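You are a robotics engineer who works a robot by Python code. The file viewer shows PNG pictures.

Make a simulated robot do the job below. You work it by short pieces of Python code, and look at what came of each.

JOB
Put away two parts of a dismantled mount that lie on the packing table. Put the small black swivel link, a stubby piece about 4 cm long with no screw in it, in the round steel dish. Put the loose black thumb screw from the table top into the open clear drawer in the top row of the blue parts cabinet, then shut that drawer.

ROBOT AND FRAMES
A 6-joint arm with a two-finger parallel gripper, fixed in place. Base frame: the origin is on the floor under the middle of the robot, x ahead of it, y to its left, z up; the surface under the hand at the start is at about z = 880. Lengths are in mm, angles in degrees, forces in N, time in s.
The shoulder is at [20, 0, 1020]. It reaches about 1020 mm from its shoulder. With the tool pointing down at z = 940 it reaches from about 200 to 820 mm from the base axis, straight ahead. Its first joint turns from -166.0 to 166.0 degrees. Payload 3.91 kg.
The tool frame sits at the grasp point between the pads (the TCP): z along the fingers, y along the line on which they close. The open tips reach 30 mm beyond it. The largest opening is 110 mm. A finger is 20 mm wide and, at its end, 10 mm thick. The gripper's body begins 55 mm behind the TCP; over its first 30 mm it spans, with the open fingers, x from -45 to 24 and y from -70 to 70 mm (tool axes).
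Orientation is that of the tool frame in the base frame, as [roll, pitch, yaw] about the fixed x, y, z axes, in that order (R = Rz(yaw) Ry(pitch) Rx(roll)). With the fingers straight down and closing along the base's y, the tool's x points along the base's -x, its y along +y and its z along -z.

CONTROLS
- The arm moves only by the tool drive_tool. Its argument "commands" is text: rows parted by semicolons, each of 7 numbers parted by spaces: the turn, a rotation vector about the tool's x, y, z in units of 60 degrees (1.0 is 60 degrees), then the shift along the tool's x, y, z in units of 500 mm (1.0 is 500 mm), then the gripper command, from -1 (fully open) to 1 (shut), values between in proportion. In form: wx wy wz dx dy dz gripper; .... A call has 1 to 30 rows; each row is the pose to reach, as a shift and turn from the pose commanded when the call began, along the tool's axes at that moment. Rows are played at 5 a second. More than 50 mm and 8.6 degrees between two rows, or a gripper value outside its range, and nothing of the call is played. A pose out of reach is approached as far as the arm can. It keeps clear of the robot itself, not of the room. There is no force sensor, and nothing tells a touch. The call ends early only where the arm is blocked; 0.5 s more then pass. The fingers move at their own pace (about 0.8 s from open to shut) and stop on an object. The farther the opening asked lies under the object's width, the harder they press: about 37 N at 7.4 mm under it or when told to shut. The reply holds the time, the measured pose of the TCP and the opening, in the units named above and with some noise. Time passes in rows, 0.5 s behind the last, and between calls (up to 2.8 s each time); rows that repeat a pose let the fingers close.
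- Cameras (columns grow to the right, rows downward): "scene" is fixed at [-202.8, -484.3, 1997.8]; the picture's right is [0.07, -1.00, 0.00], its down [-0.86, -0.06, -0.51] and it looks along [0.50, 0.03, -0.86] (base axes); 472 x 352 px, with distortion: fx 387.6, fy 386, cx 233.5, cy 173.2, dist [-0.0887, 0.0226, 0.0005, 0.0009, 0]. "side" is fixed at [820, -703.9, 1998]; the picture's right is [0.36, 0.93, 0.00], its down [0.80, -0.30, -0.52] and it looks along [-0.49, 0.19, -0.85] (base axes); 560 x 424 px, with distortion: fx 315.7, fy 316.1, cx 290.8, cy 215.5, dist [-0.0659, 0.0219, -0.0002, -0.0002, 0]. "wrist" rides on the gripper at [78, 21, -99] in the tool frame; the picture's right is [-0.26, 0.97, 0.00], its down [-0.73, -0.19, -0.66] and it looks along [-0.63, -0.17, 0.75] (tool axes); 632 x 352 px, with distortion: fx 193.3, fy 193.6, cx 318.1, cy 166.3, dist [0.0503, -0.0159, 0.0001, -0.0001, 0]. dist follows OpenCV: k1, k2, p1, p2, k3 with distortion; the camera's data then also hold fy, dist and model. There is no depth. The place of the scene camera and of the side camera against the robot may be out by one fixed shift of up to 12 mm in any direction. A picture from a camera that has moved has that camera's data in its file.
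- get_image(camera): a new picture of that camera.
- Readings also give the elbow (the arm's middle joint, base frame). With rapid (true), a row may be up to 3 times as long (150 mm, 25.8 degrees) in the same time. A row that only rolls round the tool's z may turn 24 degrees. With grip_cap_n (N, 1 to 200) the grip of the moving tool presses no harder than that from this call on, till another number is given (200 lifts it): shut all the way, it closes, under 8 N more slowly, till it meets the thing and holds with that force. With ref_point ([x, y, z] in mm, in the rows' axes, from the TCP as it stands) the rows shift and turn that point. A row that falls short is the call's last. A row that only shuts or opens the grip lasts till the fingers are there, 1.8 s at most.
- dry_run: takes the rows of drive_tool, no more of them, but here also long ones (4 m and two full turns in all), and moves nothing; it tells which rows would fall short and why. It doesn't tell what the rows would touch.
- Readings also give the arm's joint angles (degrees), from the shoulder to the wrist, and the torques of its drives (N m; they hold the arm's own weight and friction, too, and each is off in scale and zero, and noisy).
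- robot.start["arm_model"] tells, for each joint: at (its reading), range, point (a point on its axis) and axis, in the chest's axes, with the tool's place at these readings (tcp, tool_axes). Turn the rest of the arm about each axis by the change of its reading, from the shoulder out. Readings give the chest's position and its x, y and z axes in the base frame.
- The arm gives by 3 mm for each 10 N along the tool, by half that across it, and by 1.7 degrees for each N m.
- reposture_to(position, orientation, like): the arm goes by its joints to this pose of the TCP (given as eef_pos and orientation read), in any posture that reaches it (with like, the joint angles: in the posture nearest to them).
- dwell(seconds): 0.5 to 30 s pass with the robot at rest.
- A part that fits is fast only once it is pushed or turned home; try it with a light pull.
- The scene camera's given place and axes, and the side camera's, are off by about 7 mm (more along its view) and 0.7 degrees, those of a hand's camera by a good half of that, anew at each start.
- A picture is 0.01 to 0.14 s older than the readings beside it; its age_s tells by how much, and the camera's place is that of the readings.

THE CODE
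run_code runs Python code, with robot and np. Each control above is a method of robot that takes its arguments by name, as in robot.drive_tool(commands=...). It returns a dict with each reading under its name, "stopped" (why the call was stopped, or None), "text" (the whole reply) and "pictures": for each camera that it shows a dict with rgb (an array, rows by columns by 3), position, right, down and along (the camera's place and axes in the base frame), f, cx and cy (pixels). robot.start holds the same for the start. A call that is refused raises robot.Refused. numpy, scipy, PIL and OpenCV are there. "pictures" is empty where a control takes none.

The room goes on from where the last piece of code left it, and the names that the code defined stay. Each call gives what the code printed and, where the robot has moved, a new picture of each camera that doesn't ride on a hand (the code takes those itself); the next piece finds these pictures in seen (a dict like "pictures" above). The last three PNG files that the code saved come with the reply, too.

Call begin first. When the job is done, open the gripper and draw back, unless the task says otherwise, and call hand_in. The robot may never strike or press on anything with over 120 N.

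Request:
begin()

```text
The code runs in /workdir/runs/start0.
time_s: 0.0
eef_pos: [226.2, -290.5, 1358.5]
orientation: [-179.8, -0.3, -179.9]
width: 109.9
joint angles: [54.6, 0.7, 0.0, 67.0, -0.2, 112.2, -54.6]
joint torques: [-0.09, -8.47, 0.14, -9.52, -0.06, 0.08, 0.06]
elbow: [6.4, 21.8, 1438.6]
chest position: [-0.3, -0.8, 1020.2]
chest axes: [[1.0, 0.0004, 0.0], [-0.0004, 1.0, 0.0], [0.0, 0.0, 1.0]]
at 0 s; pictures: scene, side
```

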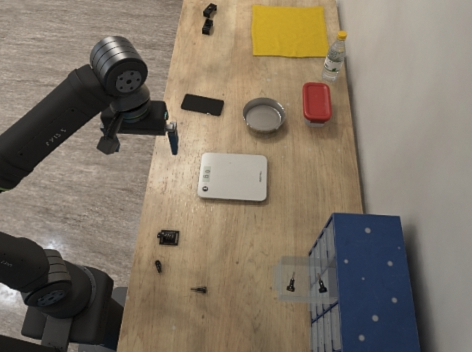

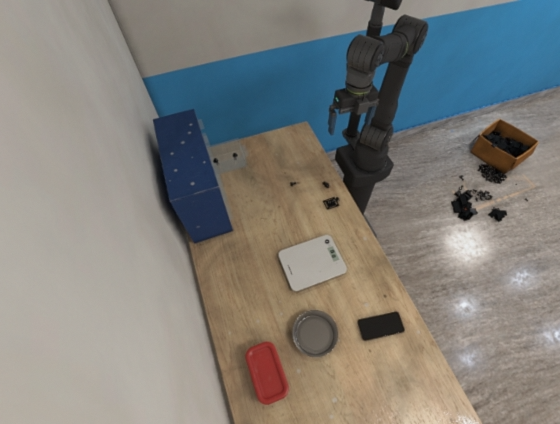

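```python
import numpy as np, cv2
from PIL import Image
s=robot.start
for k,v in s.items():
    if k!='pictures': print(k, v)
for k,p in s['pictures'].items():
    print(k,{a:b for a,b in p.items() if a!='rgb'})
def save(rgb,name,sc=2,box=None):
    im=Image.fromarray(np.asarray(rgb).astype(np.uint8))
    if box: im=im.crop(box)
    im=im.resize((int(im.width*sc),int(im.height*sc)),Image.BICUBIC); im.save(name)
save(s['pictures']['scene']['rgb'],'a.png',3)
save(s['pictures']['side']['rgb'],'b.png',2.5)
w=robot.get_image(camera='wrist')
print(w['text'])
print({a:b for a,b in w['pictures']['wrist'].items() if a!='rgb'})
save(w['pictures']['wrist']['rgb'],'c.png',2)
```

```text
stopped None
text time_s: 0.0
eef_pos: [226.2, -290.5, 1358.5]
orientation: [-179.8, -0.3, -179.9]
width: 109.9
joint angles: [54.6, 0.7, 0.0, 67.0, -0.2, 112.2, -54.6]
joint torques: [-0.09, -8.47, 0.14, -9.52, -0.06, 0.08, 0.06]
elbow: [6.4, 21.8, 1438.6]
chest position: [-0.3, -0.8, 1020.2]
chest axes: [[1.0, 0.0004, 0.0], [-0.0004, 1.0, 0.0], [0.0, 0.0, 1.0]]
time_s 0.0
eef_pos [226.2, -290.5, 1358.5]
orientation [-179.8, -0.3, -179.9]
width 109.9
joint angles [54.6, 0.7, 0.0, 67.0, -0.2, 112.2, -54.6]
joint torques [-0.09, -8.47, 0.14, -9.52, -0.06, 0.08, 0.06]
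elbow [6.4, 21.8, 1438.6]
chest position [-0.3, -0.8, 1020.2]
chest axes [[1.0, 0.0004, 0.0], [-0.0004, 1.0, 0.0], [0.0, 0.0, 1.0]]
arm_model {'at': [54.59, 0.65, 0.0, 67.03, -0.17, 112.21, -54.63], 'range': [[-164.0, 164.0], [-84.0, 118.0], [0.0, 0.0], [2.0, 152.0], [-164.0, 164.0], [-115.0, 115.0], [-172.0, 172.0]], 'point': [[20.0, 0.0, -170.0], [20.0, 0.0, 0.0], [20.8, -1.2, 126.0], [5.4, 20.6, 420.3], [80.6, -85.2, 441.2], [226.4, -290.3, 544.4], [226.3, -290.5, 474.4]], 'axis': [[0.0, 0.0, -1.0], [0.815, 0.5794, 0.0], [0.0, 0.0, 0.0], [0.815, 0.5794, 0.0], [0.536, -0.754, 0.3797], [0.8157, 0.5785, -0.0028], [-0.0012, -0.0031, -1.0]], 'slides': [False, False, False, False, False, False, False], 'tcp': [226.2, -291.0, 339.4], 'tool_axes': [[-1.0, 0.0004, 0.0012], [0.0004, 1.0, -0.0031], [-0.0012, -0.0031, -1.0]]}
scene {'position': array([-202.8, -484.3, 1997.8]), 'right': array([ 0.0675, -0.9977,  0.    ]), 'down': array([-0.8607, -0.0582, -0.5057]), 'along': array([ 0.5045,  0.0341, -0.8627]), 'f': 387.6, 'cx': 233.5, 'cy': 173.2, 'fy': 386.0, 'dist': array([-0.0887,  0.0226,  0.0005,  0.0009,  0.    ]), 'model': 'radial', 'age_s': 0.106}
wrist {'position': array([ 147. , -268.9, 1458.2]), 'right': array([ 0.2577,  0.9662, -0.0037]), 'down': array([ 0.7311, -0.1925,  0.6546]), 'along': array([ 0.6318, -0.1714, -0.756 ]), 'f': 193.3, 'cx': 318.1, 'cy': 166.3, 'fy': 193.6, 'dist': array([ 0.0503, -0.0159,  0.0001, -0.0001,  0.    ]), 'model': 'radial', 'age_s': 0.107}
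side {'position': array([ 820. , -703.9, 1998. ]), 'right': array([0.3554, 0.9347, 0.    ]), 'down': array([ 0.7969, -0.303 , -0.5226]), 'along': array([-0.4885,  0.1857, -0.8526]), 'f': 315.7, 'cx': 290.8, 'cy': 215.5, 'fy': 316.1, 'dist': array([-0.0659,  0.0219, -0.0002, -0.0002,  0.    ]), 'model': 'radial', 'age_s': 0.108}
taken
{'position': array([ 147. , -268.9, 1458.2]), 'right': array([ 0.2577,  0.9662, -0.0037]), 'down': array([ 0.7311, -0.1925,  0.6546]), 'along': array([ 0.6318, -0.1714, -0.756 ]), 'f': 193.3, 'cx': 318.1, 'cy': 166.3, 'fy': 193.6, 'dist': array([ 0.0503, -0.0159,  0.0001, -0.0001,  0.    ]), 'model': 'radial', 'age_s': 0.107}
at 0 s; pictures: a.png, b.png, c.png
```

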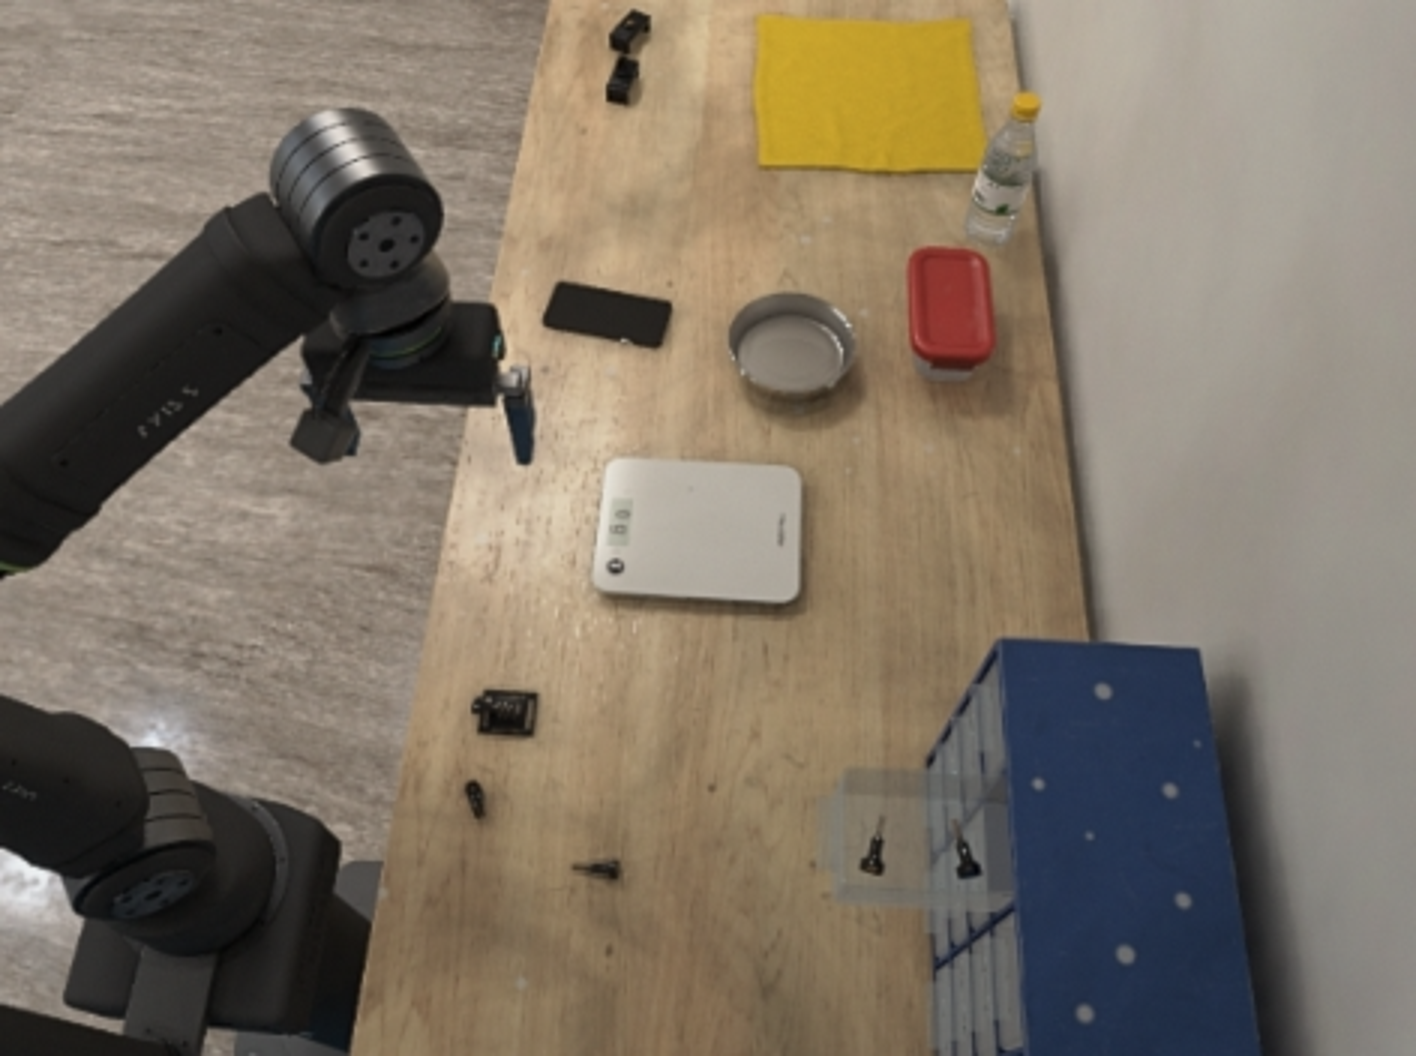

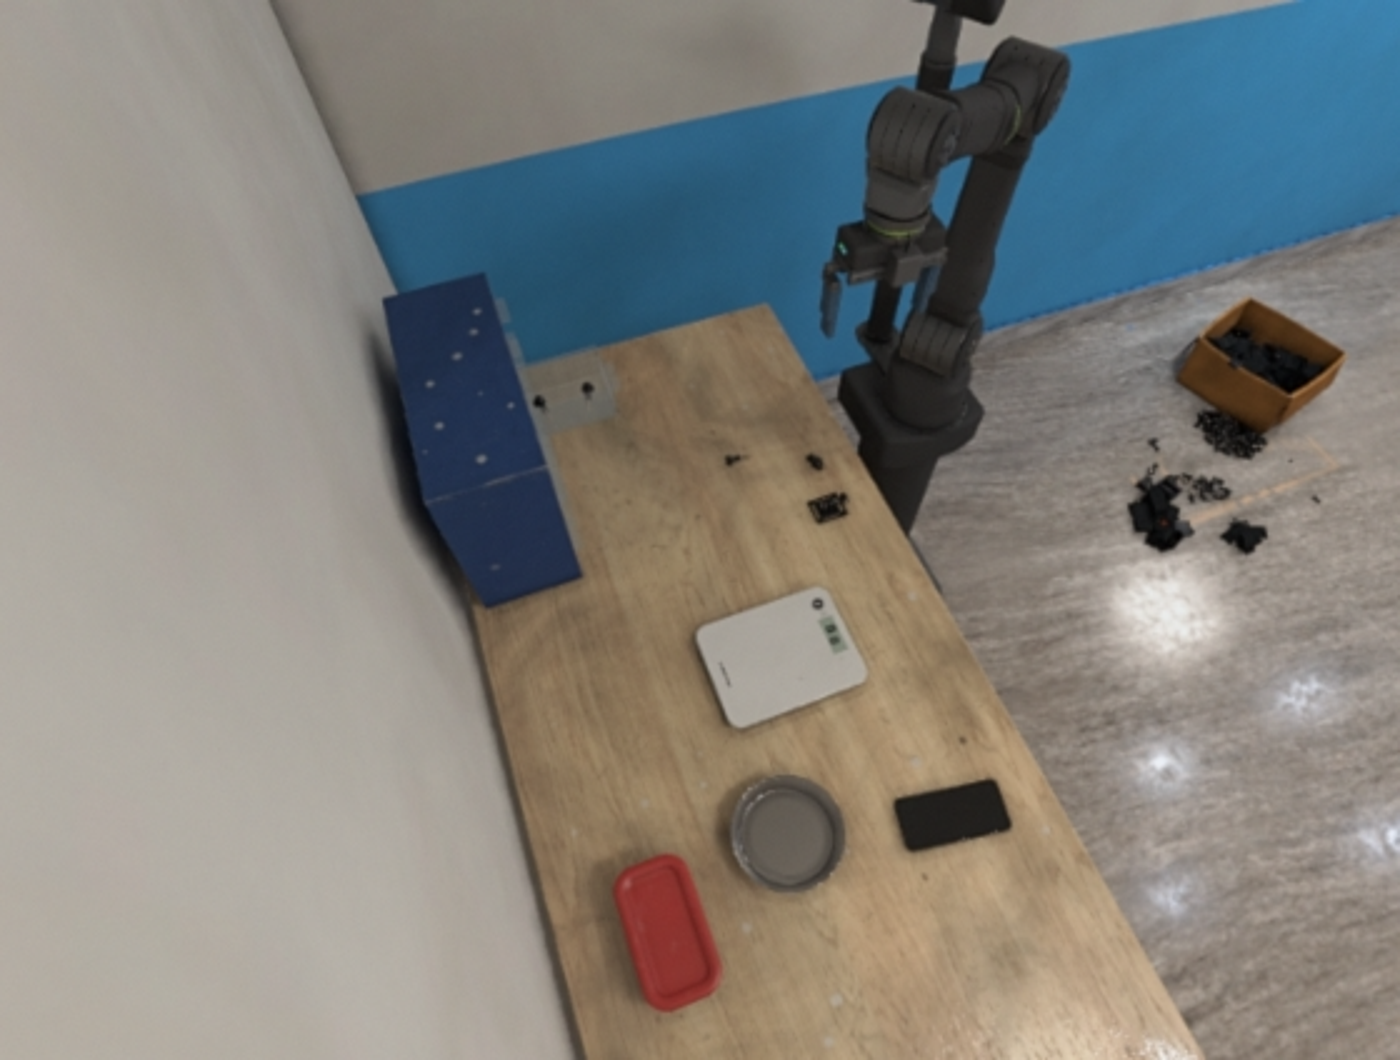

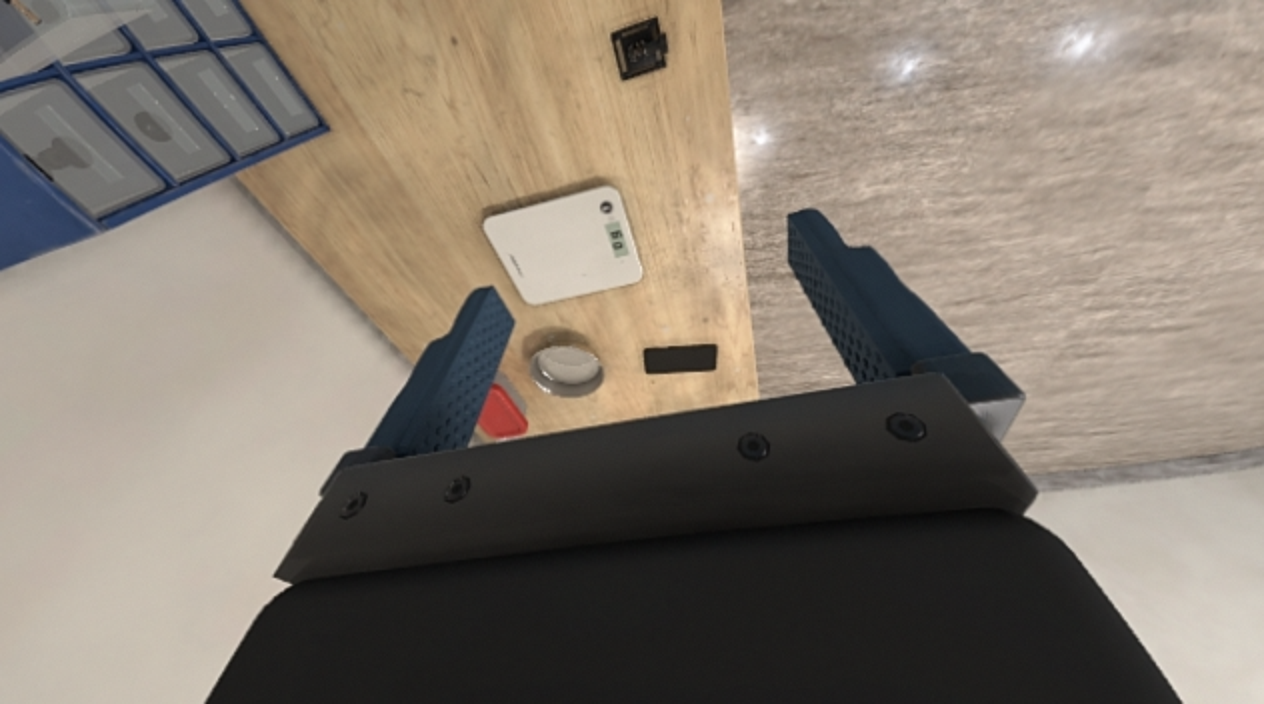

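```python
from scipy.spatial.transform import Rotation as Rot
def K(p): return np.array([[p['f'],0,p['cx']],[0,p.get('fy',p['f']),p['cy']],[0,0,1.]])
def Rc(p):
    M=np.array([p['right'],p['down'],p['along']],float).T
    u,_,vt=np.linalg.svd(M); return u@vt
def ray(p,u,v):
    n=cv2.undistortPointsIter(np.array([[[u,v]]],float),K(p),np.array(p['dist'],float),None,None,(3,100,1e-9))[0,0]
    d=Rc(p)@np.array([n[0],n[1],1.]); return np.array(p['position'],float),d/np.linalg.norm(d)
def onz(p,u,v,z):
    o,d=ray(p,u,v); return o+d*(z-o[2])/d[2]
def proj(p,P):
    P=np.atleast_2d(np.array(P,float)); c=(P-np.array(p['position']))@Rc(p)
    uv,_=cv2.projectPoints(c,np.zeros(3),np.zeros(3),K(p),np.array(p['dist'],float)); return uv[:,0]
def tri(obs):
    A=np.zeros((3,3));b=np.zeros(3);rs=[ray(*o) for o in obs]
    for o,d in rs:
        M=np.eye(3)-np.outer(d,d);A+=M;b+=M@o
    P=np.linalg.solve(A,b)
    return P,[float(np.linalg.norm(np.cross(P-o,d))) for o,d in rs]
np.set_printoptions(precision=1,suppress=True)
sc=s['pictures']['scene'];sd=s['pictures']['side'];w0=w['pictures']['wrist']
def c3(u,v): return (sc,(u+.5)/3-.5,(v+.5)/3-.5)
def c25(u,v): return (sd,(u+.5)/2.5-.5,(v+.5)/2.5-.5)
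def c2(u,v,p=None): return (p or w0,(u+.5)/2-.5,(v+.5)/2-.5)
for n,a,b in [('link',(475,798),(815,461)),('screw',(600,869),(734,459)),('plate',(507,712),(828,507)),('dish',(792,345),(787,832)),('phone',(607,314),(952,815)),
 ('scalebtn',(615,567),(818,603)),('screw1',(872,865),(587,388)),('screw2',(966,866),(539,401)),('cab front top',(1000,640),(546,466)),('cab back top',(1198,650),(428,502)),('cab front bot',(927,765),(581,575)),('drawer cornerA',(845,770),(613,400)),('drawer cornerB',(838,900),(598,348))]:
    print(n,*tri([c3(*a),c25(*b)]))
print(tri([c3(615,567),c25(818,603),c2(606,207)]))
print(tri([c3(507,712),c25(828,507),c2(639,49)]))
save(sc['rgb'],'a.png',8,(140,215,230,310))
save(sc['rgb'],'b.png',8,(260,200,400,352))
save(sd['rgb'],'c.png',8,(145,100,265,245))
```

```text
link [ 105.5 -259.1  915.3] [12.300001271823241, 12.300001271823236]
screw [  48.8 -385.4  909.1] [13.131215115485956, 13.131215115485995]
plate [ 196.6 -275.6  909.1] [12.308494598683025, 12.308494598682941]
dish [ 656.8 -545.   938.8] [14.109432587098013, 14.109432587098153]
phone [ 712.3 -322.1  908.2] [15.751736967502252, 15.751736967502247]
scalebtn [ 359.8 -367.9  922.2] [12.98343043930153, 12.983430439301594]
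screw1 [  13.3 -605.9 1135.3] [10.400550037244729, 10.400550037244862]
screw2 [  16.  -676.4 1138. ] [11.700315194100764, 11.700315194100865]
cab front top [ 176.8 -696.3 1192.6] [9.952305427965808, 9.952305427965696]
cab back top [ 178.7 -848.8 1192.4] [9.07102926807084, 9.071029268071127]
cab front bot [ 173.8 -693.3  901.1] [13.549504298797372, 13.54950429879739]
drawer cornerA [  75.3 -581.4 1165. ] [9.758436565055954, 9.75843656505579]
drawer cornerB [ -21.9 -575.8 1172.3] [8.770733542859638, 8.770733542859725]
(array([ 358. , -369.1,  921.9]), [14.66291213028988, 11.462614131243482, 4.1236024493051024])
(array([ 196.2, -277.8,  911.1]), [14.007462863530803, 10.705278617076523, 3.481893270181053])
at 0 s; pictures: a.png, b.png, c.png
```

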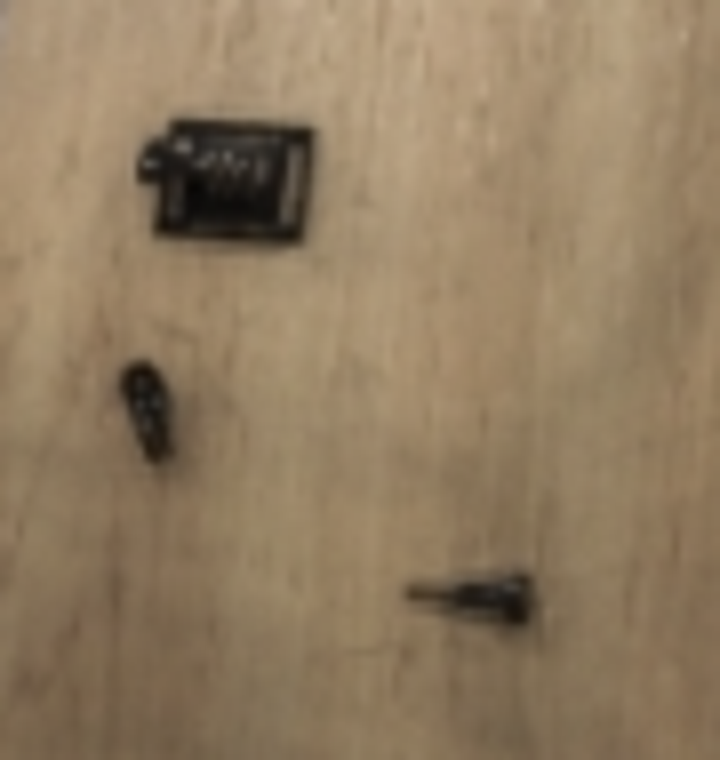

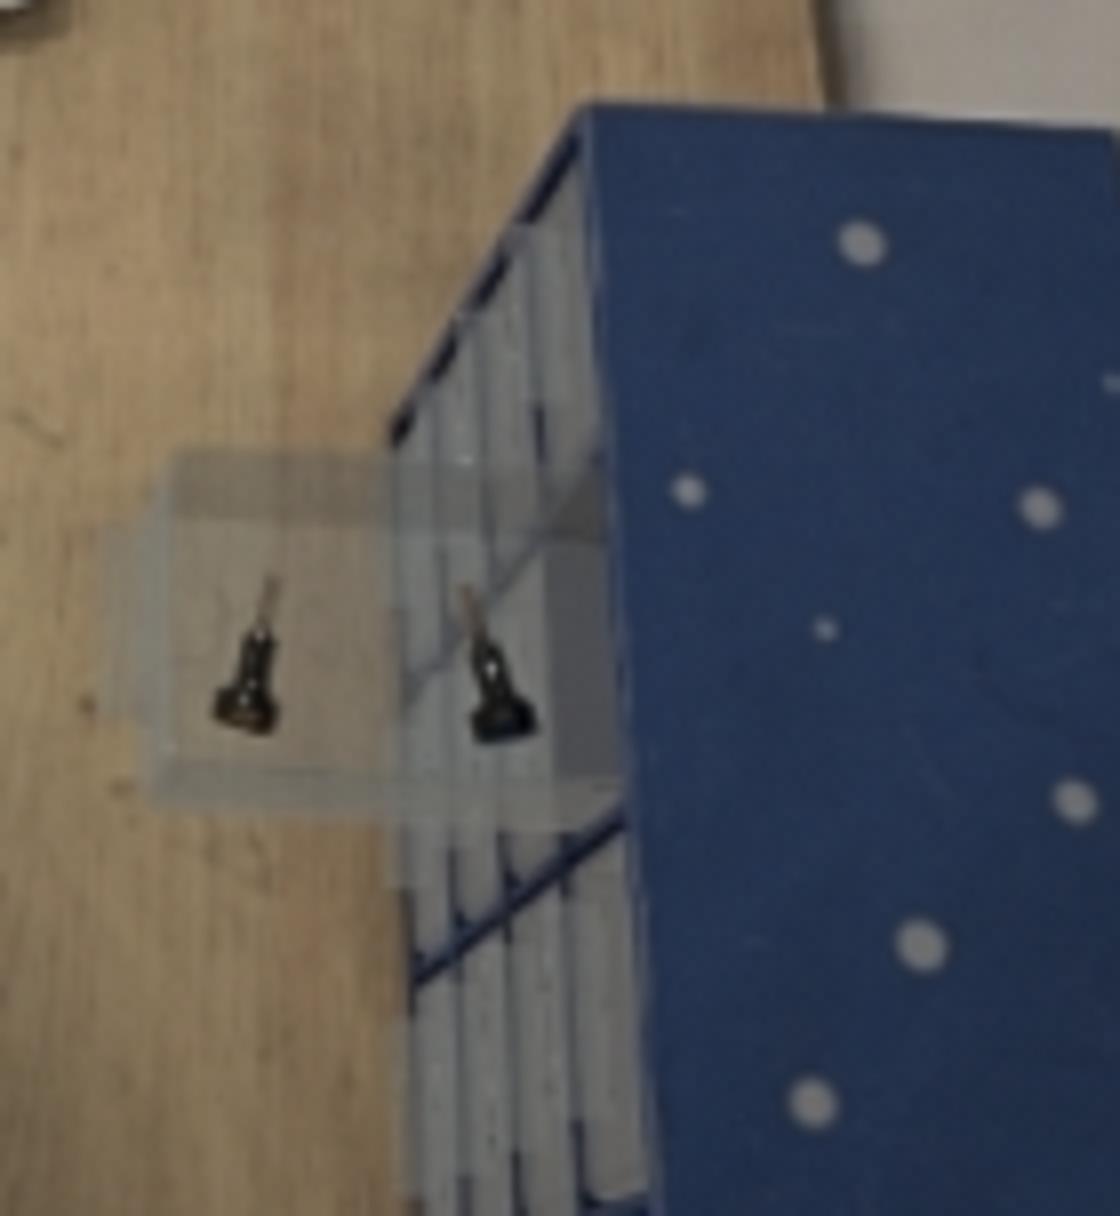

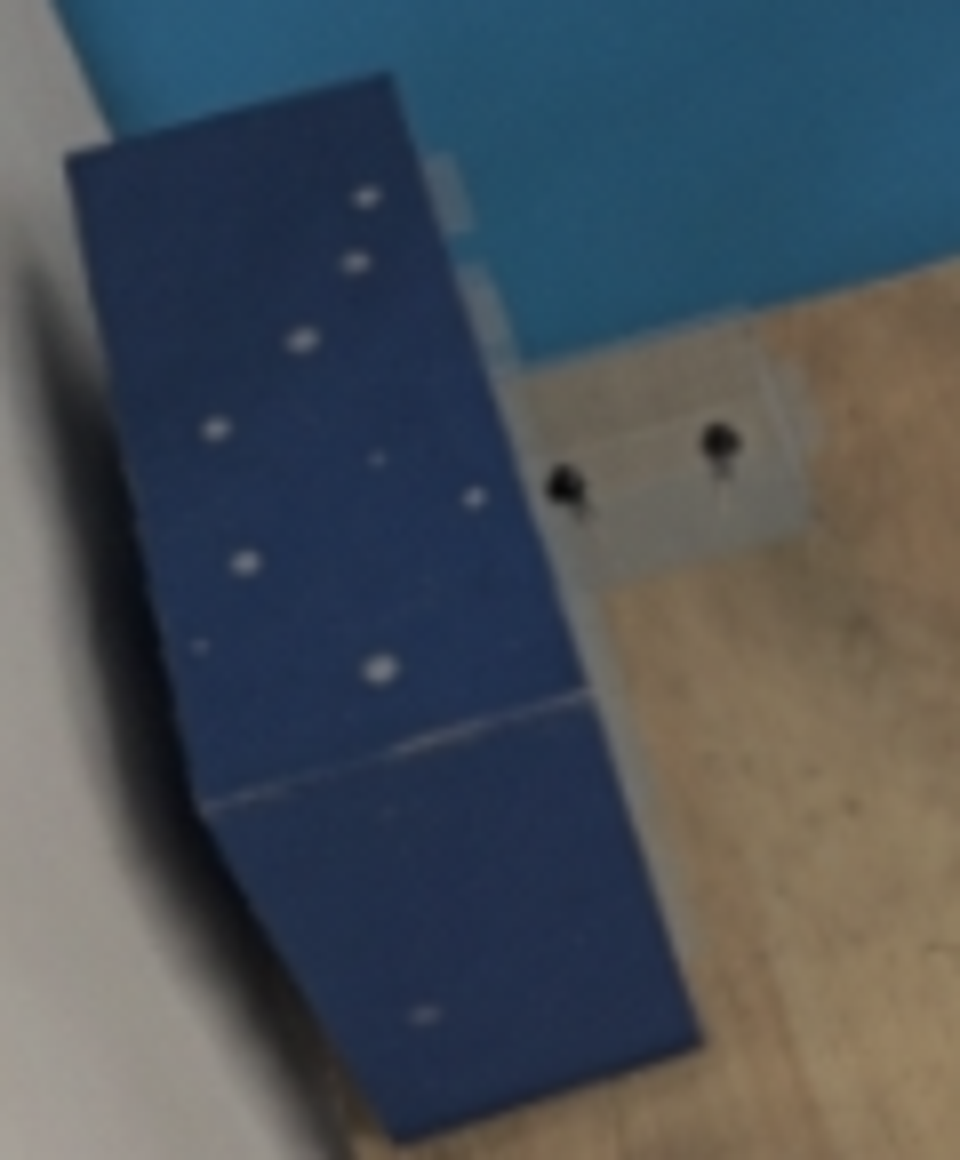

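```python
def Rof(o): return Rot.from_euler('xyz',o,degrees=True).as_matrix()
def Rz(a): return Rot.from_euler('z',a,degrees=True).as_matrix()
def Rx(a): return Rot.from_euler('x',a,degrees=True).as_matrix()
def Ry(a): return Rot.from_euler('y',a,degrees=True).as_matrix()
R0=np.diag([-1.,1,-1])
S={'p':np.array(s['eef_pos'],float),'R':Rof(s['orientation']),'g':-1.0,'last':s}
def gcmd(wd): return float(np.clip(1-2*wd/110,-1,1))
def rows_for(wps,step=30,astep=6,g=None):
    p0,Rr=S['p'],S['R'];rows=[];pp,RR=p0,Rr
    g=S['g'] if g is None else g
    for p,R in wps:
        p=np.array(p,float)
        rv=Rot.from_matrix(RR.T@R).as_rotvec()
        n=max(1,int(np.ceil(max(np.linalg.norm(p-pp)/step,np.degrees(np.linalg.norm(rv))/astep))))
        for i in range(1,n+1):
            rows.append((pp+(p-pp)*i/n,RR@Rot.from_rotvec(rv*i/n).as_matrix(),g))
        pp,RR=p,R
    return rows
def txt(rows):
    out=[]
    for p,R,g in rows:
        rv=np.degrees(Rot.from_matrix(S['R'].T@R).as_rotvec())/60; d=S['R'].T@(p-S['p'])/500
        out.append(' '.join('%.6f'%x for x in [*rv,*d,g]))
    return '; '.join(out)
def show(r):
    print('t',r['time_s'],'pos',r['eef_pos'],'ori',r['orientation'],'w',r['width'],'J',r['joint angles'],'stopped',r['stopped'],'| err',np.array(r['eef_pos'])-S['p'])
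def play(rows,quiet=False,**kw):
    for i in range(0,len(rows),30):
        ch=rows[i:i+30]
        r=robot.drive_tool(commands=txt(ch),**kw)
        S['p'],S['R'],S['g']=ch[-1];S['last']=r
        if r['stopped'] or np.linalg.norm(np.array(r['eef_pos'])-S['p'])>8:
            print('!!!',r['text']);show(r);raise RuntimeError('short')
    if not quiet: show(r)
    return r
def go(p=None,R=None,step=30,astep=6,g=None,hold=1,quiet=False,**kw):
    p=S['p'] if p is None else p; R=S['R'] if R is None else R
    rows=rows_for([(p,R)],step,astep,g); rows+= [rows[-1]]*hold
    return play(rows,quiet,**kw)
def dry(wps):
    rows=[(np.array(p,float),R,S['g']) for p,R in wps]
    print(robot.dry_run(commands=txt(rows))['text'])
views=[]
def snap(name=None,scl=2):
    r=robot.get_image(camera='wrist');p=r['pictures']['wrist']
    p['tp']=S['p'].copy();p['tR']=S['R'].copy();p['mp']=np.array(S['last']['eef_pos'],float);p['mR']=Rof(S['last']['orientation'])
    views.append(p)
    if name: save(p['rgb'],name,scl)
    return p
r=go([110,-330,1200],R0)
print(r['text']); print(r.keys(), r['pictures'].keys())
snap('a.png')
r=go([110,-330,1050],R0)
snap('b.png')
```

```text
t 1.9 pos [113.1, -332.4, 1199.0] ori [-180.0, 0.2, 179.9] w 109.9 J [74.6, -3.5, 0.0, 93.9, 0.2, 89.5, -74.6] stopped None | err [ 3.1 -2.4 -1. ]
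time_s: 1.9
eef_pos: [113.1, -332.4, 1199.0]
orientation: [-180.0, 0.2, 179.9]
width: 109.9
joint angles: [74.6, -3.5, 0.0, 93.9, 0.2, 89.5, -74.6]
joint torques: [-0.79, -7.26, 0.21, -9.89, -0.09, 0.08, 0.08]
elbow: [3.8, 52.9, 1435.5]
joints allow a turn about the tool's z of: [240.0, -90.0]
chest position: [-0.3, -0.8, 1020.2]
chest axes: [[1.0, 0.0, 0.0], [0.0, 1.0, 0.0], [0.0, 0.0, 1.0]]
dict_keys(['stopped', 'text', 'time_s', 'eef_pos', 'orientation', 'width', 'joint angles', 'joint torques', 'elbow', "joints allow a turn about the tool's z of", 'chest position', 'chest axes', 'pictures']) dict_keys([])
t 3.6 pos [110.3, -328.9, 1048.3] ori [-180.0, 0.1, 179.9] w 109.9 J [74.5, 2.2, 0.0, 111.3, 0.1, 66.5, -74.6] stopped None | err [ 0.3  1.1 -1.7]
at 4 s; pictures: scene, side, a.png, b.png
```

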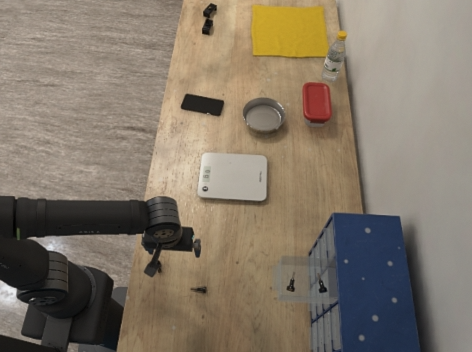

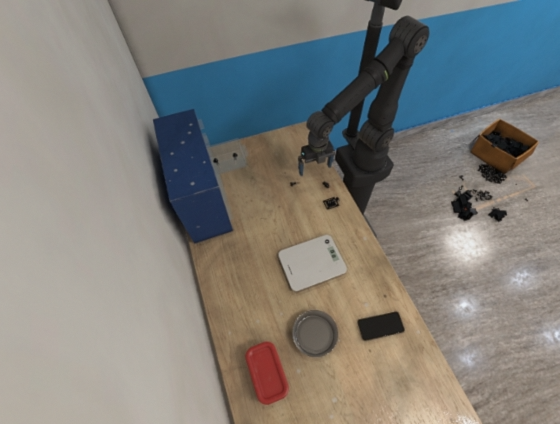

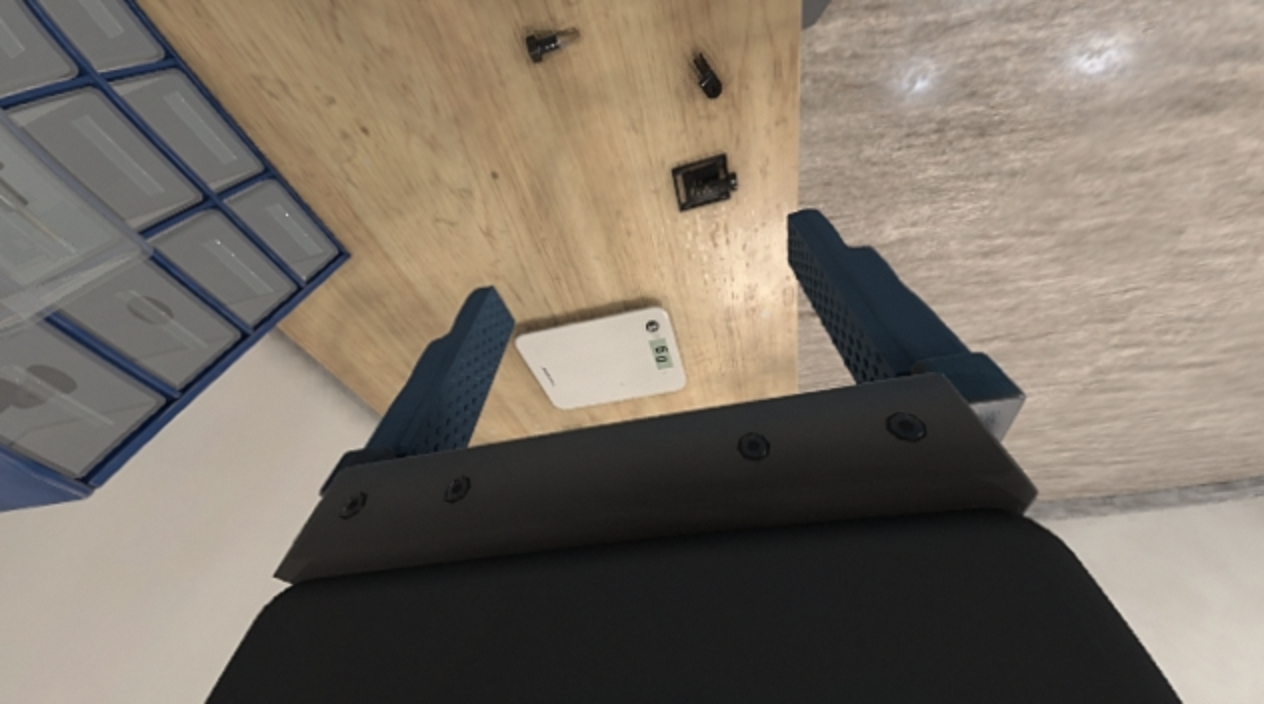

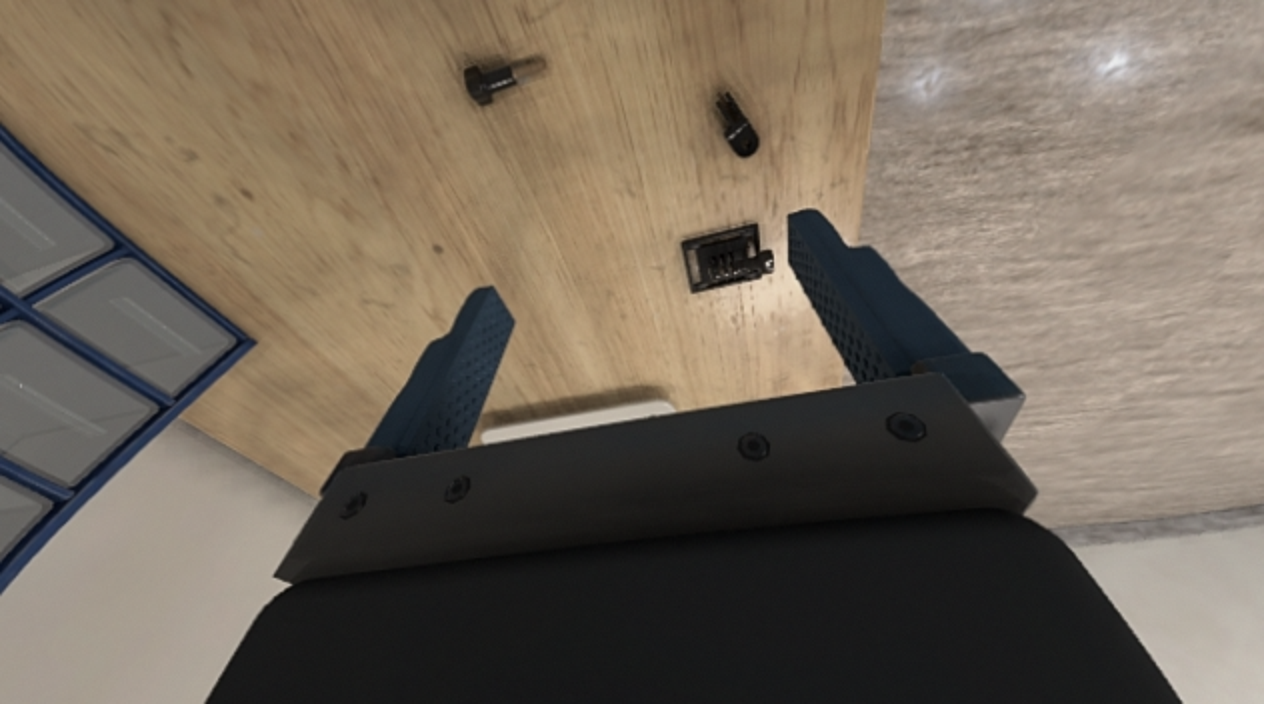

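```python
def rest(t=0.5,quiet=False):
    r=robot.dwell(seconds=t);S['last']=r
    if not quiet: show(r)
    return r
for i in range(3): rest()
cal=[]
cal.append(snap())
poses=[([110,-330,980],R0),([60,-330,990],R0),([110,-270,980],Rz(20)@R0),([130,-330,1000],Rz(55)@R0),([110,-350,1000],Rz(85)@R0),([90,-330,1000],Rz(-40)@R0),([80,-340,1000],Rz(-85)@R0),([110,-330,1020],Ry(20)@R0),([130,-360,1060],R0)]
for p,R in poses:
    go(p,R,quiet=True); rest(0.6); cal.append(snap())
def mosaic(ps,name,cols=2,scl=1):
    ims=[np.asarray(p['rgb']) for p in ps]
    while len(ims)%cols: ims.append(np.zeros_like(ims[0]))
    save(np.vstack([np.hstack(ims[i:i+cols]) for i in range(0,len(ims),cols)]),name,scl)
mosaic(cal,'a.png')
```

```text
t 4.1 pos [110.3, -328.9, 1048.1] ori [-180.0, 0.1, 179.9] w 109.9 J [74.5, 2.2, 0.0, 111.3, 0.1, 66.4, -74.6] stopped None | err [ 0.3  1.1 -1.9]
t 4.6 pos [110.3, -328.9, 1048.1] ori [-180.0, 0.1, 179.9] w 109.9 J [74.5, 2.2, 0.0, 111.3, 0.1, 66.4, -74.6] stopped None | err [ 0.3  1.1 -1.9]
t 5.1 pos [110.3, -328.9, 1048.1] ori [-180.0, 0.1, 179.9] w 109.9 J [74.5, 2.2, 0.0, 111.3, 0.1, 66.4, -74.6] stopped None | err [ 0.3  1.1 -1.9]
t 6.7 pos [111.4, -330.4, 979.2] ori [-180.0, 0.1, 179.9] w 109.9 J [74.5, 8.5, 0.0, 116.6, 0.1, 54.8, -74.5] stopped None | err [ 1.4 -0.4 -0.8]
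t 8.3 pos [60.7, -329.1, 989.7] ori [-180.0, 0.1, 179.9] w 109.9 J [82.9, 6.1, 0.0, 117.4, 0.1, 56.4, -83.0] stopped None | err [ 0.7  0.9 -0.3]
t 10.2 pos [111.2, -270.2, 982.5] ori [179.9, 0.1, -160.3] w 109.9 J [71.5, 0.6, 0.0, 124.3, 0.1, 55.3, -91.4] stopped None | err [ 1.2 -0.2  2.5]
t 12.4 pos [131.2, -331.3, 1001.8] ori [-180.0, 0.2, -125.4] w 109.9 J [71.5, 7.1, 0.0, 114.2, 0.2, 58.7, -126.2] stopped None | err [ 1.2 -1.3  1.8]
t 14.6 pos [111.1, -351.5, 1000.5] ori [-179.8, 0.1, -95.5] w 109.9 J [75.5, 9.0, 0.0, 112.4, 0.3, 58.6, -160.3] stopped None | err [ 1.1 -1.5  0.5]
t 20.0 pos [90.7, -332.1, 1000.0] ori [179.8, 0.3, 139.9] w 109.9 J [78.1, 6.0, 0.0, 115.7, 0.4, 58.2, -38.3] stopped None | err [ 0.7 -2.1  0. ]
t 22.7 pos [81.1, -339.8, 1000.4] ori [179.6, -0.2, 94.8] w 109.9 J [79.9, 7.0, 0.0, 114.7, 0.4, 58.6, 5.1] stopped None | err [1.1 0.2 0.4]
t 26.7 pos [111.2, -329.2, 1020.0] ori [-180.0, -19.9, 179.7] w 109.9 J [63.9, 9.0, 0.0, 110.9, -18.9, 70.2, -55.5] stopped None | err [1.2 0.8 0. ]
t 28.5 pos [131.7, -359.9, 1058.8] ori [179.9, 0.1, 179.7] w 109.9 J [72.8, 6.5, 0.0, 105.3, 0.1, 68.3, -72.6] stopped None | err [ 1.7  0.1 -1.2]
at 29 s; pictures: scene, side, a.png
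```

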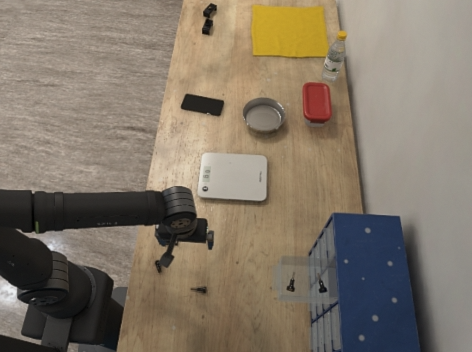

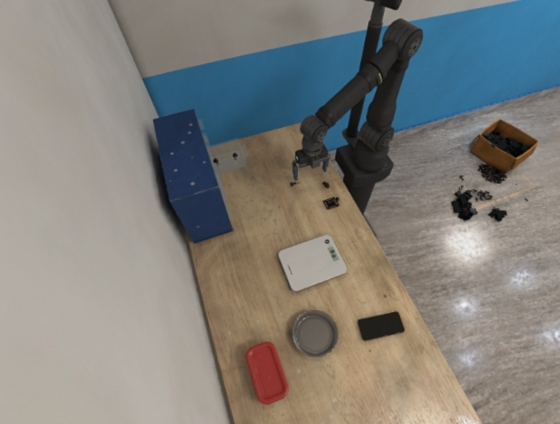

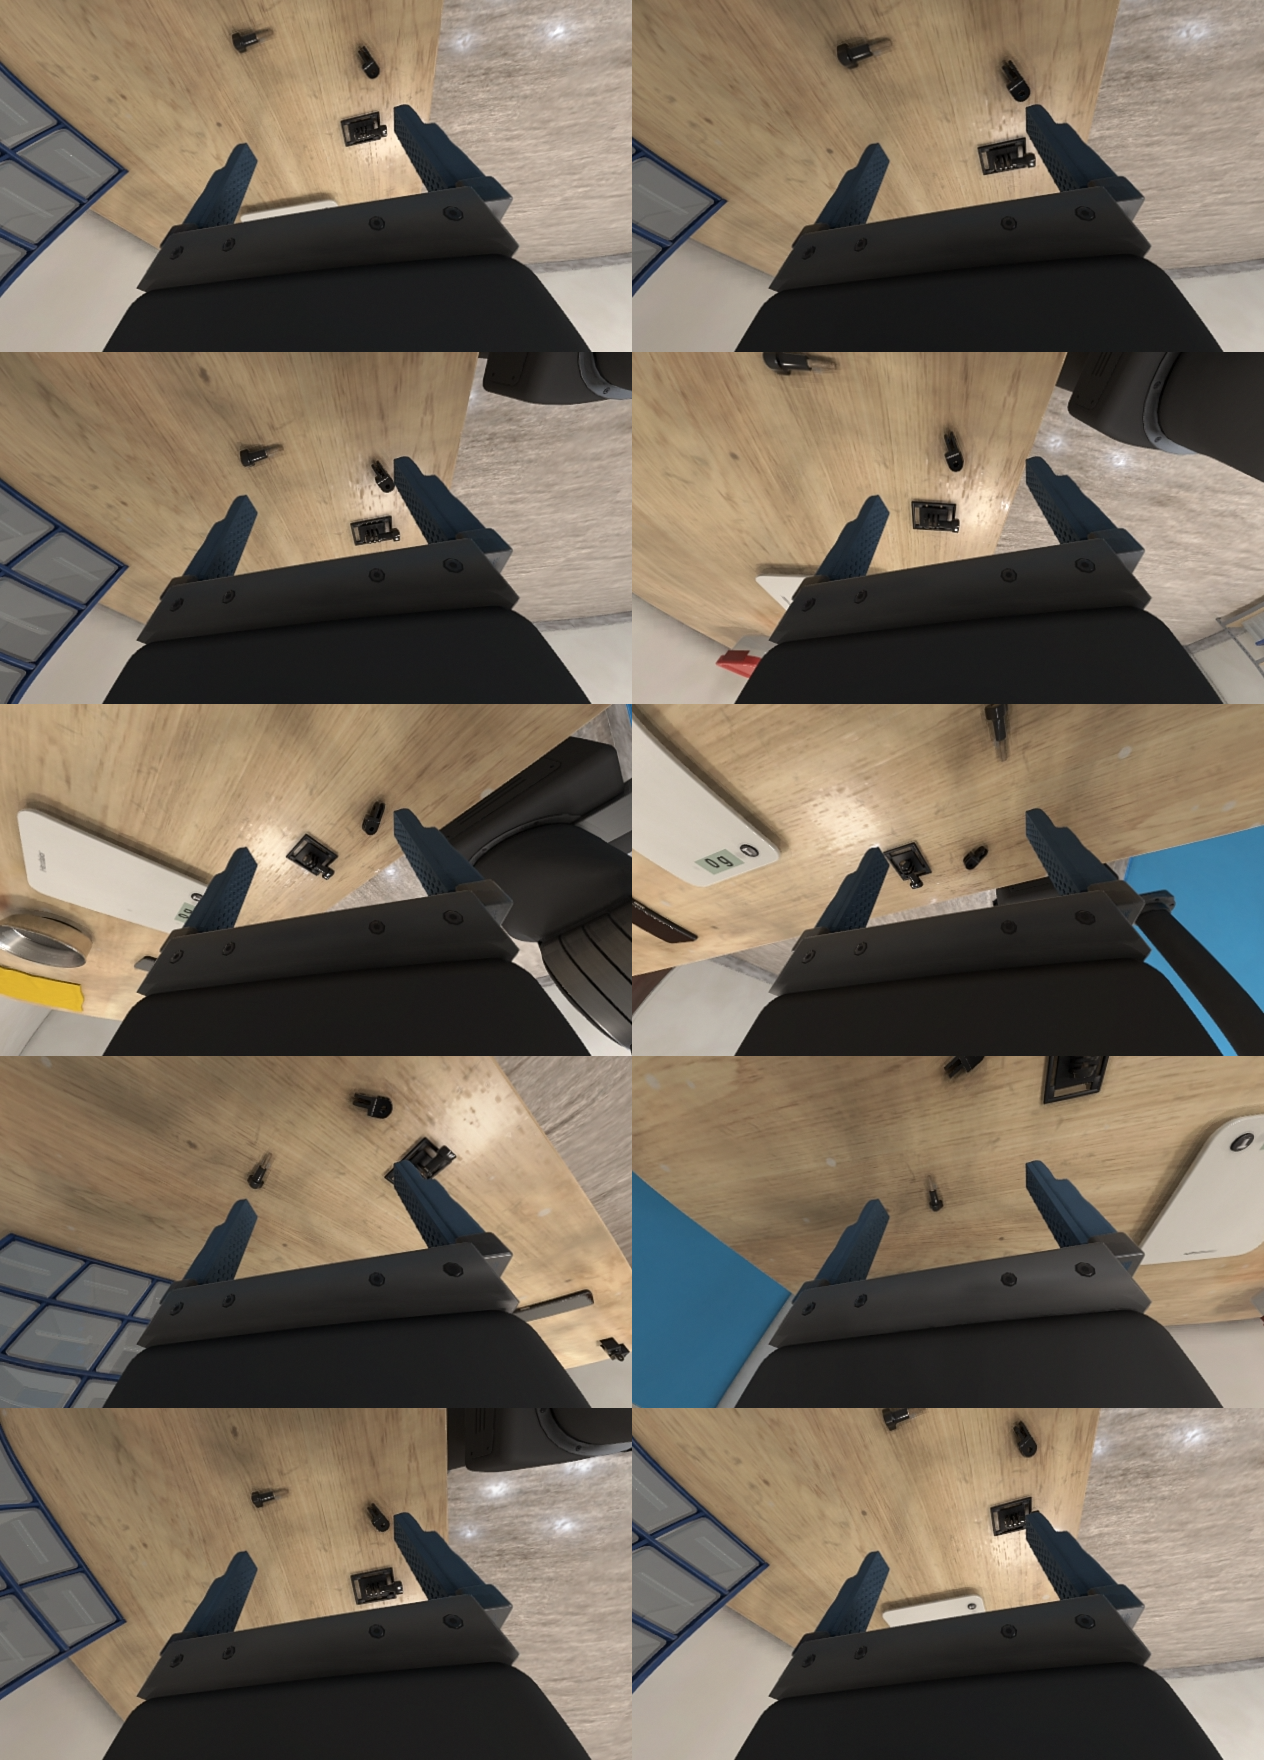

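```python
from scipy.optimize import least_squares
np.set_printoptions(precision=2,suppress=True)
for p in cal: 
    print(p['mR'].T@(p['position']-p['mp']), Rot.from_matrix(p['mR'].T@Rc(p)).as_euler('xyz',degrees=True))
# gripper mask
gm=np.ones((352,632),np.uint8)*255
poly=np.array([(95,352),(130,280),(158,240),(178,215),(208,165),(236,138),(252,140),(262,160),(240,215),(420,188),(390,135),(390,100),(412,100),(440,120),(500,172),(518,200),(525,250),(545,270),(600,352)])
cv2.fillPoly(gm,[poly],0)
def rect(p,z,x0=-100,x1=350,y0=-650,y1=-190,res=0.7):
    xs=np.arange(x0,x1,res);ys=np.arange(y0,y1,res)
    X,Y=np.meshgrid(xs,ys);P=np.stack([X,Y,np.full_like(X,z)],-1).reshape(-1,3)
    c=(P-p['position'])@Rc(p);n=c[:,:2]/np.maximum(c[:,2:],1e-3);r2=(n**2).sum(1,keepdims=True)
    d=p['dist'];nd=n*(1+d[0]*r2+d[1]*r2**2)
    u=(nd[:,0]*p['f']+p['cx']).reshape(X.shape).astype(np.float32);v=(nd[:,1]*p['fy']+p['cy']).reshape(X.shape).astype(np.float32)
    ok=((c[:,2]>0)&(r2[:,0]<3.2)).reshape(X.shape)
    im=cv2.remap(np.asarray(p['rgb']),u,v,cv2.INTER_CUBIC)
    m=(cv2.remap(gm,u,v,cv2.INTER_NEAREST)>0)&ok
    return im,m,u,v
R_=[rect(p,890) for p in cal]
sift=cv2.SIFT_create(contrastThreshold=0.008)
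F=[]
for im,m,u,v in R_:
    g=cv2.cvtColor(im,cv2.COLOR_RGB2GRAY)
    k,d=sift.detectAndCompute(g,cv2.erode(m.astype(np.uint8)*255,np.ones((15,15))))
    F.append((np.array([x.pt for x in k]),d))
M=[]
bf=cv2.BFMatcher()
for i in range(len(cal)):
  for j in range(i+1,len(cal)):
    ms=[a for a,b in bf.knnMatch(F[i][1],F[j][1],k=2) if a.distance<0.8*b.distance]
    A=np.array([F[i][0][a.queryIdx] for a in ms]);B=np.array([F[j][0][a.trainIdx] for a in ms])
    if len(A)<8: continue
    ok=np.linalg.norm(A-B,axis=1)<45;A=A[ok];B=B[ok]
    if len(A)<8: continue
    H,inl=cv2.findHomography(A,B,cv2.RANSAC,1.5)
    if H is None or inl.sum()<8: continue
    inl=inl[:,0]>0;A=A[inl];B=B[inl]
    def uv(k,P):
        f=lambda a: cv2.remap(a,P[None,:,0].astype(np.float32),P[None,:,1].astype(np.float32),cv2.INTER_LINEAR)[0]
        return np.stack([f(R_[k][2]),f(R_[k][3])],1)
    M.append((i,j,uv(i,A),uv(j,B)))
print([(i,j,len(a)) for i,j,a,b in M])
save(np.hstack([R_[k][0]*R_[k][1][...,None] for k in (1,6)]),'a.png',1)
```

```text
[ 77.76  20.76 -99.54] [-40.97  -0.   104.87]
[  77.66   20.86 -100.14] [-40.93   0.02 104.82]
[ 78.06  21.36 -99.44] [-40.96   0.02 104.96]
[ 79.48  21.57 -98.5 ] [-40.87   0.17 104.75]
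[ 77.54  23.29 -98.67] [-40.92  -0.03 104.96]
[ 77.55  22.21 -98.21] [-40.9   -0.07 104.75]
[ 80.06  20.74 -99.75] [-40.89   0.04 104.78]
[ 78.47  20.4  -99.69] [-40.86  -0.09 104.87]
[ 79.12  18.99 -99.3 ] [-40.97   0.02 105.  ]
[ 78.24  22.36 -99.3 ] [-40.85   0.06 104.97]
[(0, 1, 752), (0, 2, 436), (0, 3, 422), (0, 4, 219), (0, 5, 174), (0, 6, 377), (0, 7, 253), (0, 8, 591), (0, 9, 688), (1, 2, 419), (1, 3, 395), (1, 4, 169), (1, 5, 185), (1, 6, 304), (1, 7, 214), (1, 8, 416), (1, 9, 525), (2, 3, 228), (2, 4, 159), (2, 5, 168), (2, 6, 298), (2, 7, 217), (2, 8, 561), (2, 9, 342), (3, 4, 266), (3, 5, 173), (3, 6, 308), (3, 7, 203), (3, 8, 290), (3, 9, 386), (4, 5, 298), (4, 6, 176), (4, 7, 204), (4, 8, 227), (4, 9, 266), (5, 6, 218), (5, 7, 356), (5, 8, 235), (5, 9, 180), (6, 7, 289), (6, 8, 377), (6, 9, 272), (7, 8, 277), (7, 9, 202), (8, 9, 468)]
at 29 s; pictures: a.png
```

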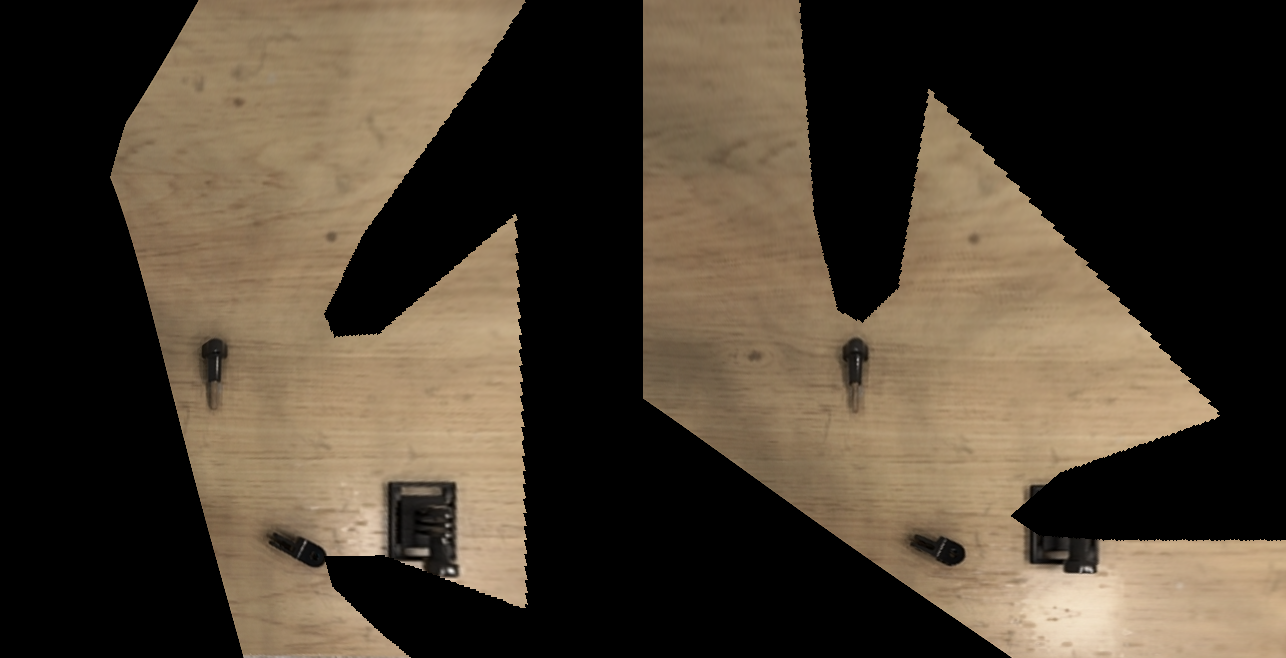

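```python
for p in cal: 
    print(p['tR'].T@(p['position']-p['tp']), Rot.from_matrix(p['tR'].T@Rc(p)).as_euler('xyz',degrees=True))
def und(p,uv): 
    n=cv2.undistortPointsIter(uv[:,None,:].astype(float),K(p),np.array(p['dist'],float),None,None,(3,100,1e-9))[:,0]
    return np.c_[n,np.ones(len(n))]
rng=np.random.default_rng(0)
MM=[]
for i,j,a,b in M:
    k=rng.permutation(len(a))[:60]; MM.append((i,j,und(cal[i],a[k]),und(cal[j],b[k])))
Rct=Rot.from_euler('xyz',[-40.92,0,104.87],degrees=True).as_matrix(); tct=np.array([78.3,21.2,-99.3])
def campose(p,x,mode):
    if mode=='cam': R=Rc(p);t=p['position']
    elif mode=='meas': R=p['mR']@Rct;t=p['mp']+p['mR']@tct
    else: R=p['tR']@Rct;t=p['tp']+p['tR']@tct
    return R@Rot.from_rotvec(np.radians(x[3:6])).as_matrix(), t+R@x[:3]
def resid(x,mode,per=False):
    C=[campose(p,x,mode) for p in cal];out=[]
    if per:
        C=[(R@Rot.from_rotvec(np.radians(x[7+6*k+3:7+6*k+6])).as_matrix(),t+x[7+6*k:7+6*k+3]) for k,(R,t) in enumerate(C)]
    for i,j,a,b in MM:
        da=a@C[i][0].T;db=b@C[j][0].T
        A=C[i][1]+da*((x[6]-C[i][1][2])/da[:,2:]);B=C[j][1]+db*((x[6]-C[j][1][2])/db[:,2:])
        out.append((A-B)[:,:2].ravel())
    if per:
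        out.append((x[7:].reshape(-1,6)/np.array([1,1,1,.1,.1,.1])).ravel()*0.9)
    return np.concatenate(out)
fits={}
for mode in ['cam','meas','cmd']:
    f=least_squares(resid,np.r_[np.zeros(6),885],args=(mode,),loss='soft_l1',f_scale=0.7)
    print(mode,f.x,np.sqrt(np.mean(f.fun**2)),np.median(abs(f.fun)));fits[mode]=f.x
    f=least_squares(resid,np.r_[f.x,np.zeros(6*len(cal))],args=(mode,True),loss='soft_l1',f_scale=1)
    print('  per',f.x[:7],np.sqrt(np.mean(f.fun**2)),np.median(abs(f.fun)),f.x[7:].reshape(-1,6).std(0));fits[mode+'p']=f.x
```

```text
[ 77.6  22.  -97.5] [-41.07   0.02 104.97]
[ 76.4  20.6 -99.2] [-41.03   0.05 104.92]
[ 77.5  22.4 -99. ] [-41.06   0.04 105.06]
[  78.48   21.22 -100.9 ] [-40.95   0.29 105.05]
[  78.1   22.1 -100.2] [-41.12   0.02 105.36]
[ 78.92  22.01 -98.5 ] [-41.04  -0.24 105.25]
[ 78.66  19.37 -99.4 ] [-41.13   0.31 104.88]
[  78.16   21.09 -100.5 ] [-40.56   0.24 105.07]
[ 78.07  20.   -99.6 ] [-41.04   0.15 105.28]
[ 76.6  22.7 -98. ] [-40.92   0.18 105.27]
cam [  0.61   0.51   0.47   0.04  -0.1   -0.42 880.83] 0.9944562712451105 0.7324725720442018
  per [  2.74  -4.64  43.08  -0.11  -0.29  -0.13 918.4 ] 0.5576508962848802 0.11810879135089891 [6.2  7.64 8.33 0.04 0.06 0.06]
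meas [  2.7   -1.05   1.52  -0.21  -0.93   0.33 879.52] 0.9189517011593291 0.6539648003349612
  per [  3.6   -5.96  44.01  -0.1   -0.38  -0.05 918.01] 0.568395109277865 0.11837529988573436 [6.18 8.18 8.38 0.03 0.05 0.06]
cmd [  2.21   0.12   0.48   0.08  -0.78   0.34 879.23] 0.9259124310680087 0.5778805952998738
  per [  3.39  -4.19  45.78  -0.1   -0.46   0.21 919.96] 0.6027288736930647 0.11656411579460269 [6.32 8.13 9.47 0.11 0.11 0.14]
at 29 s; pictures: none, as the robot has not moved
```

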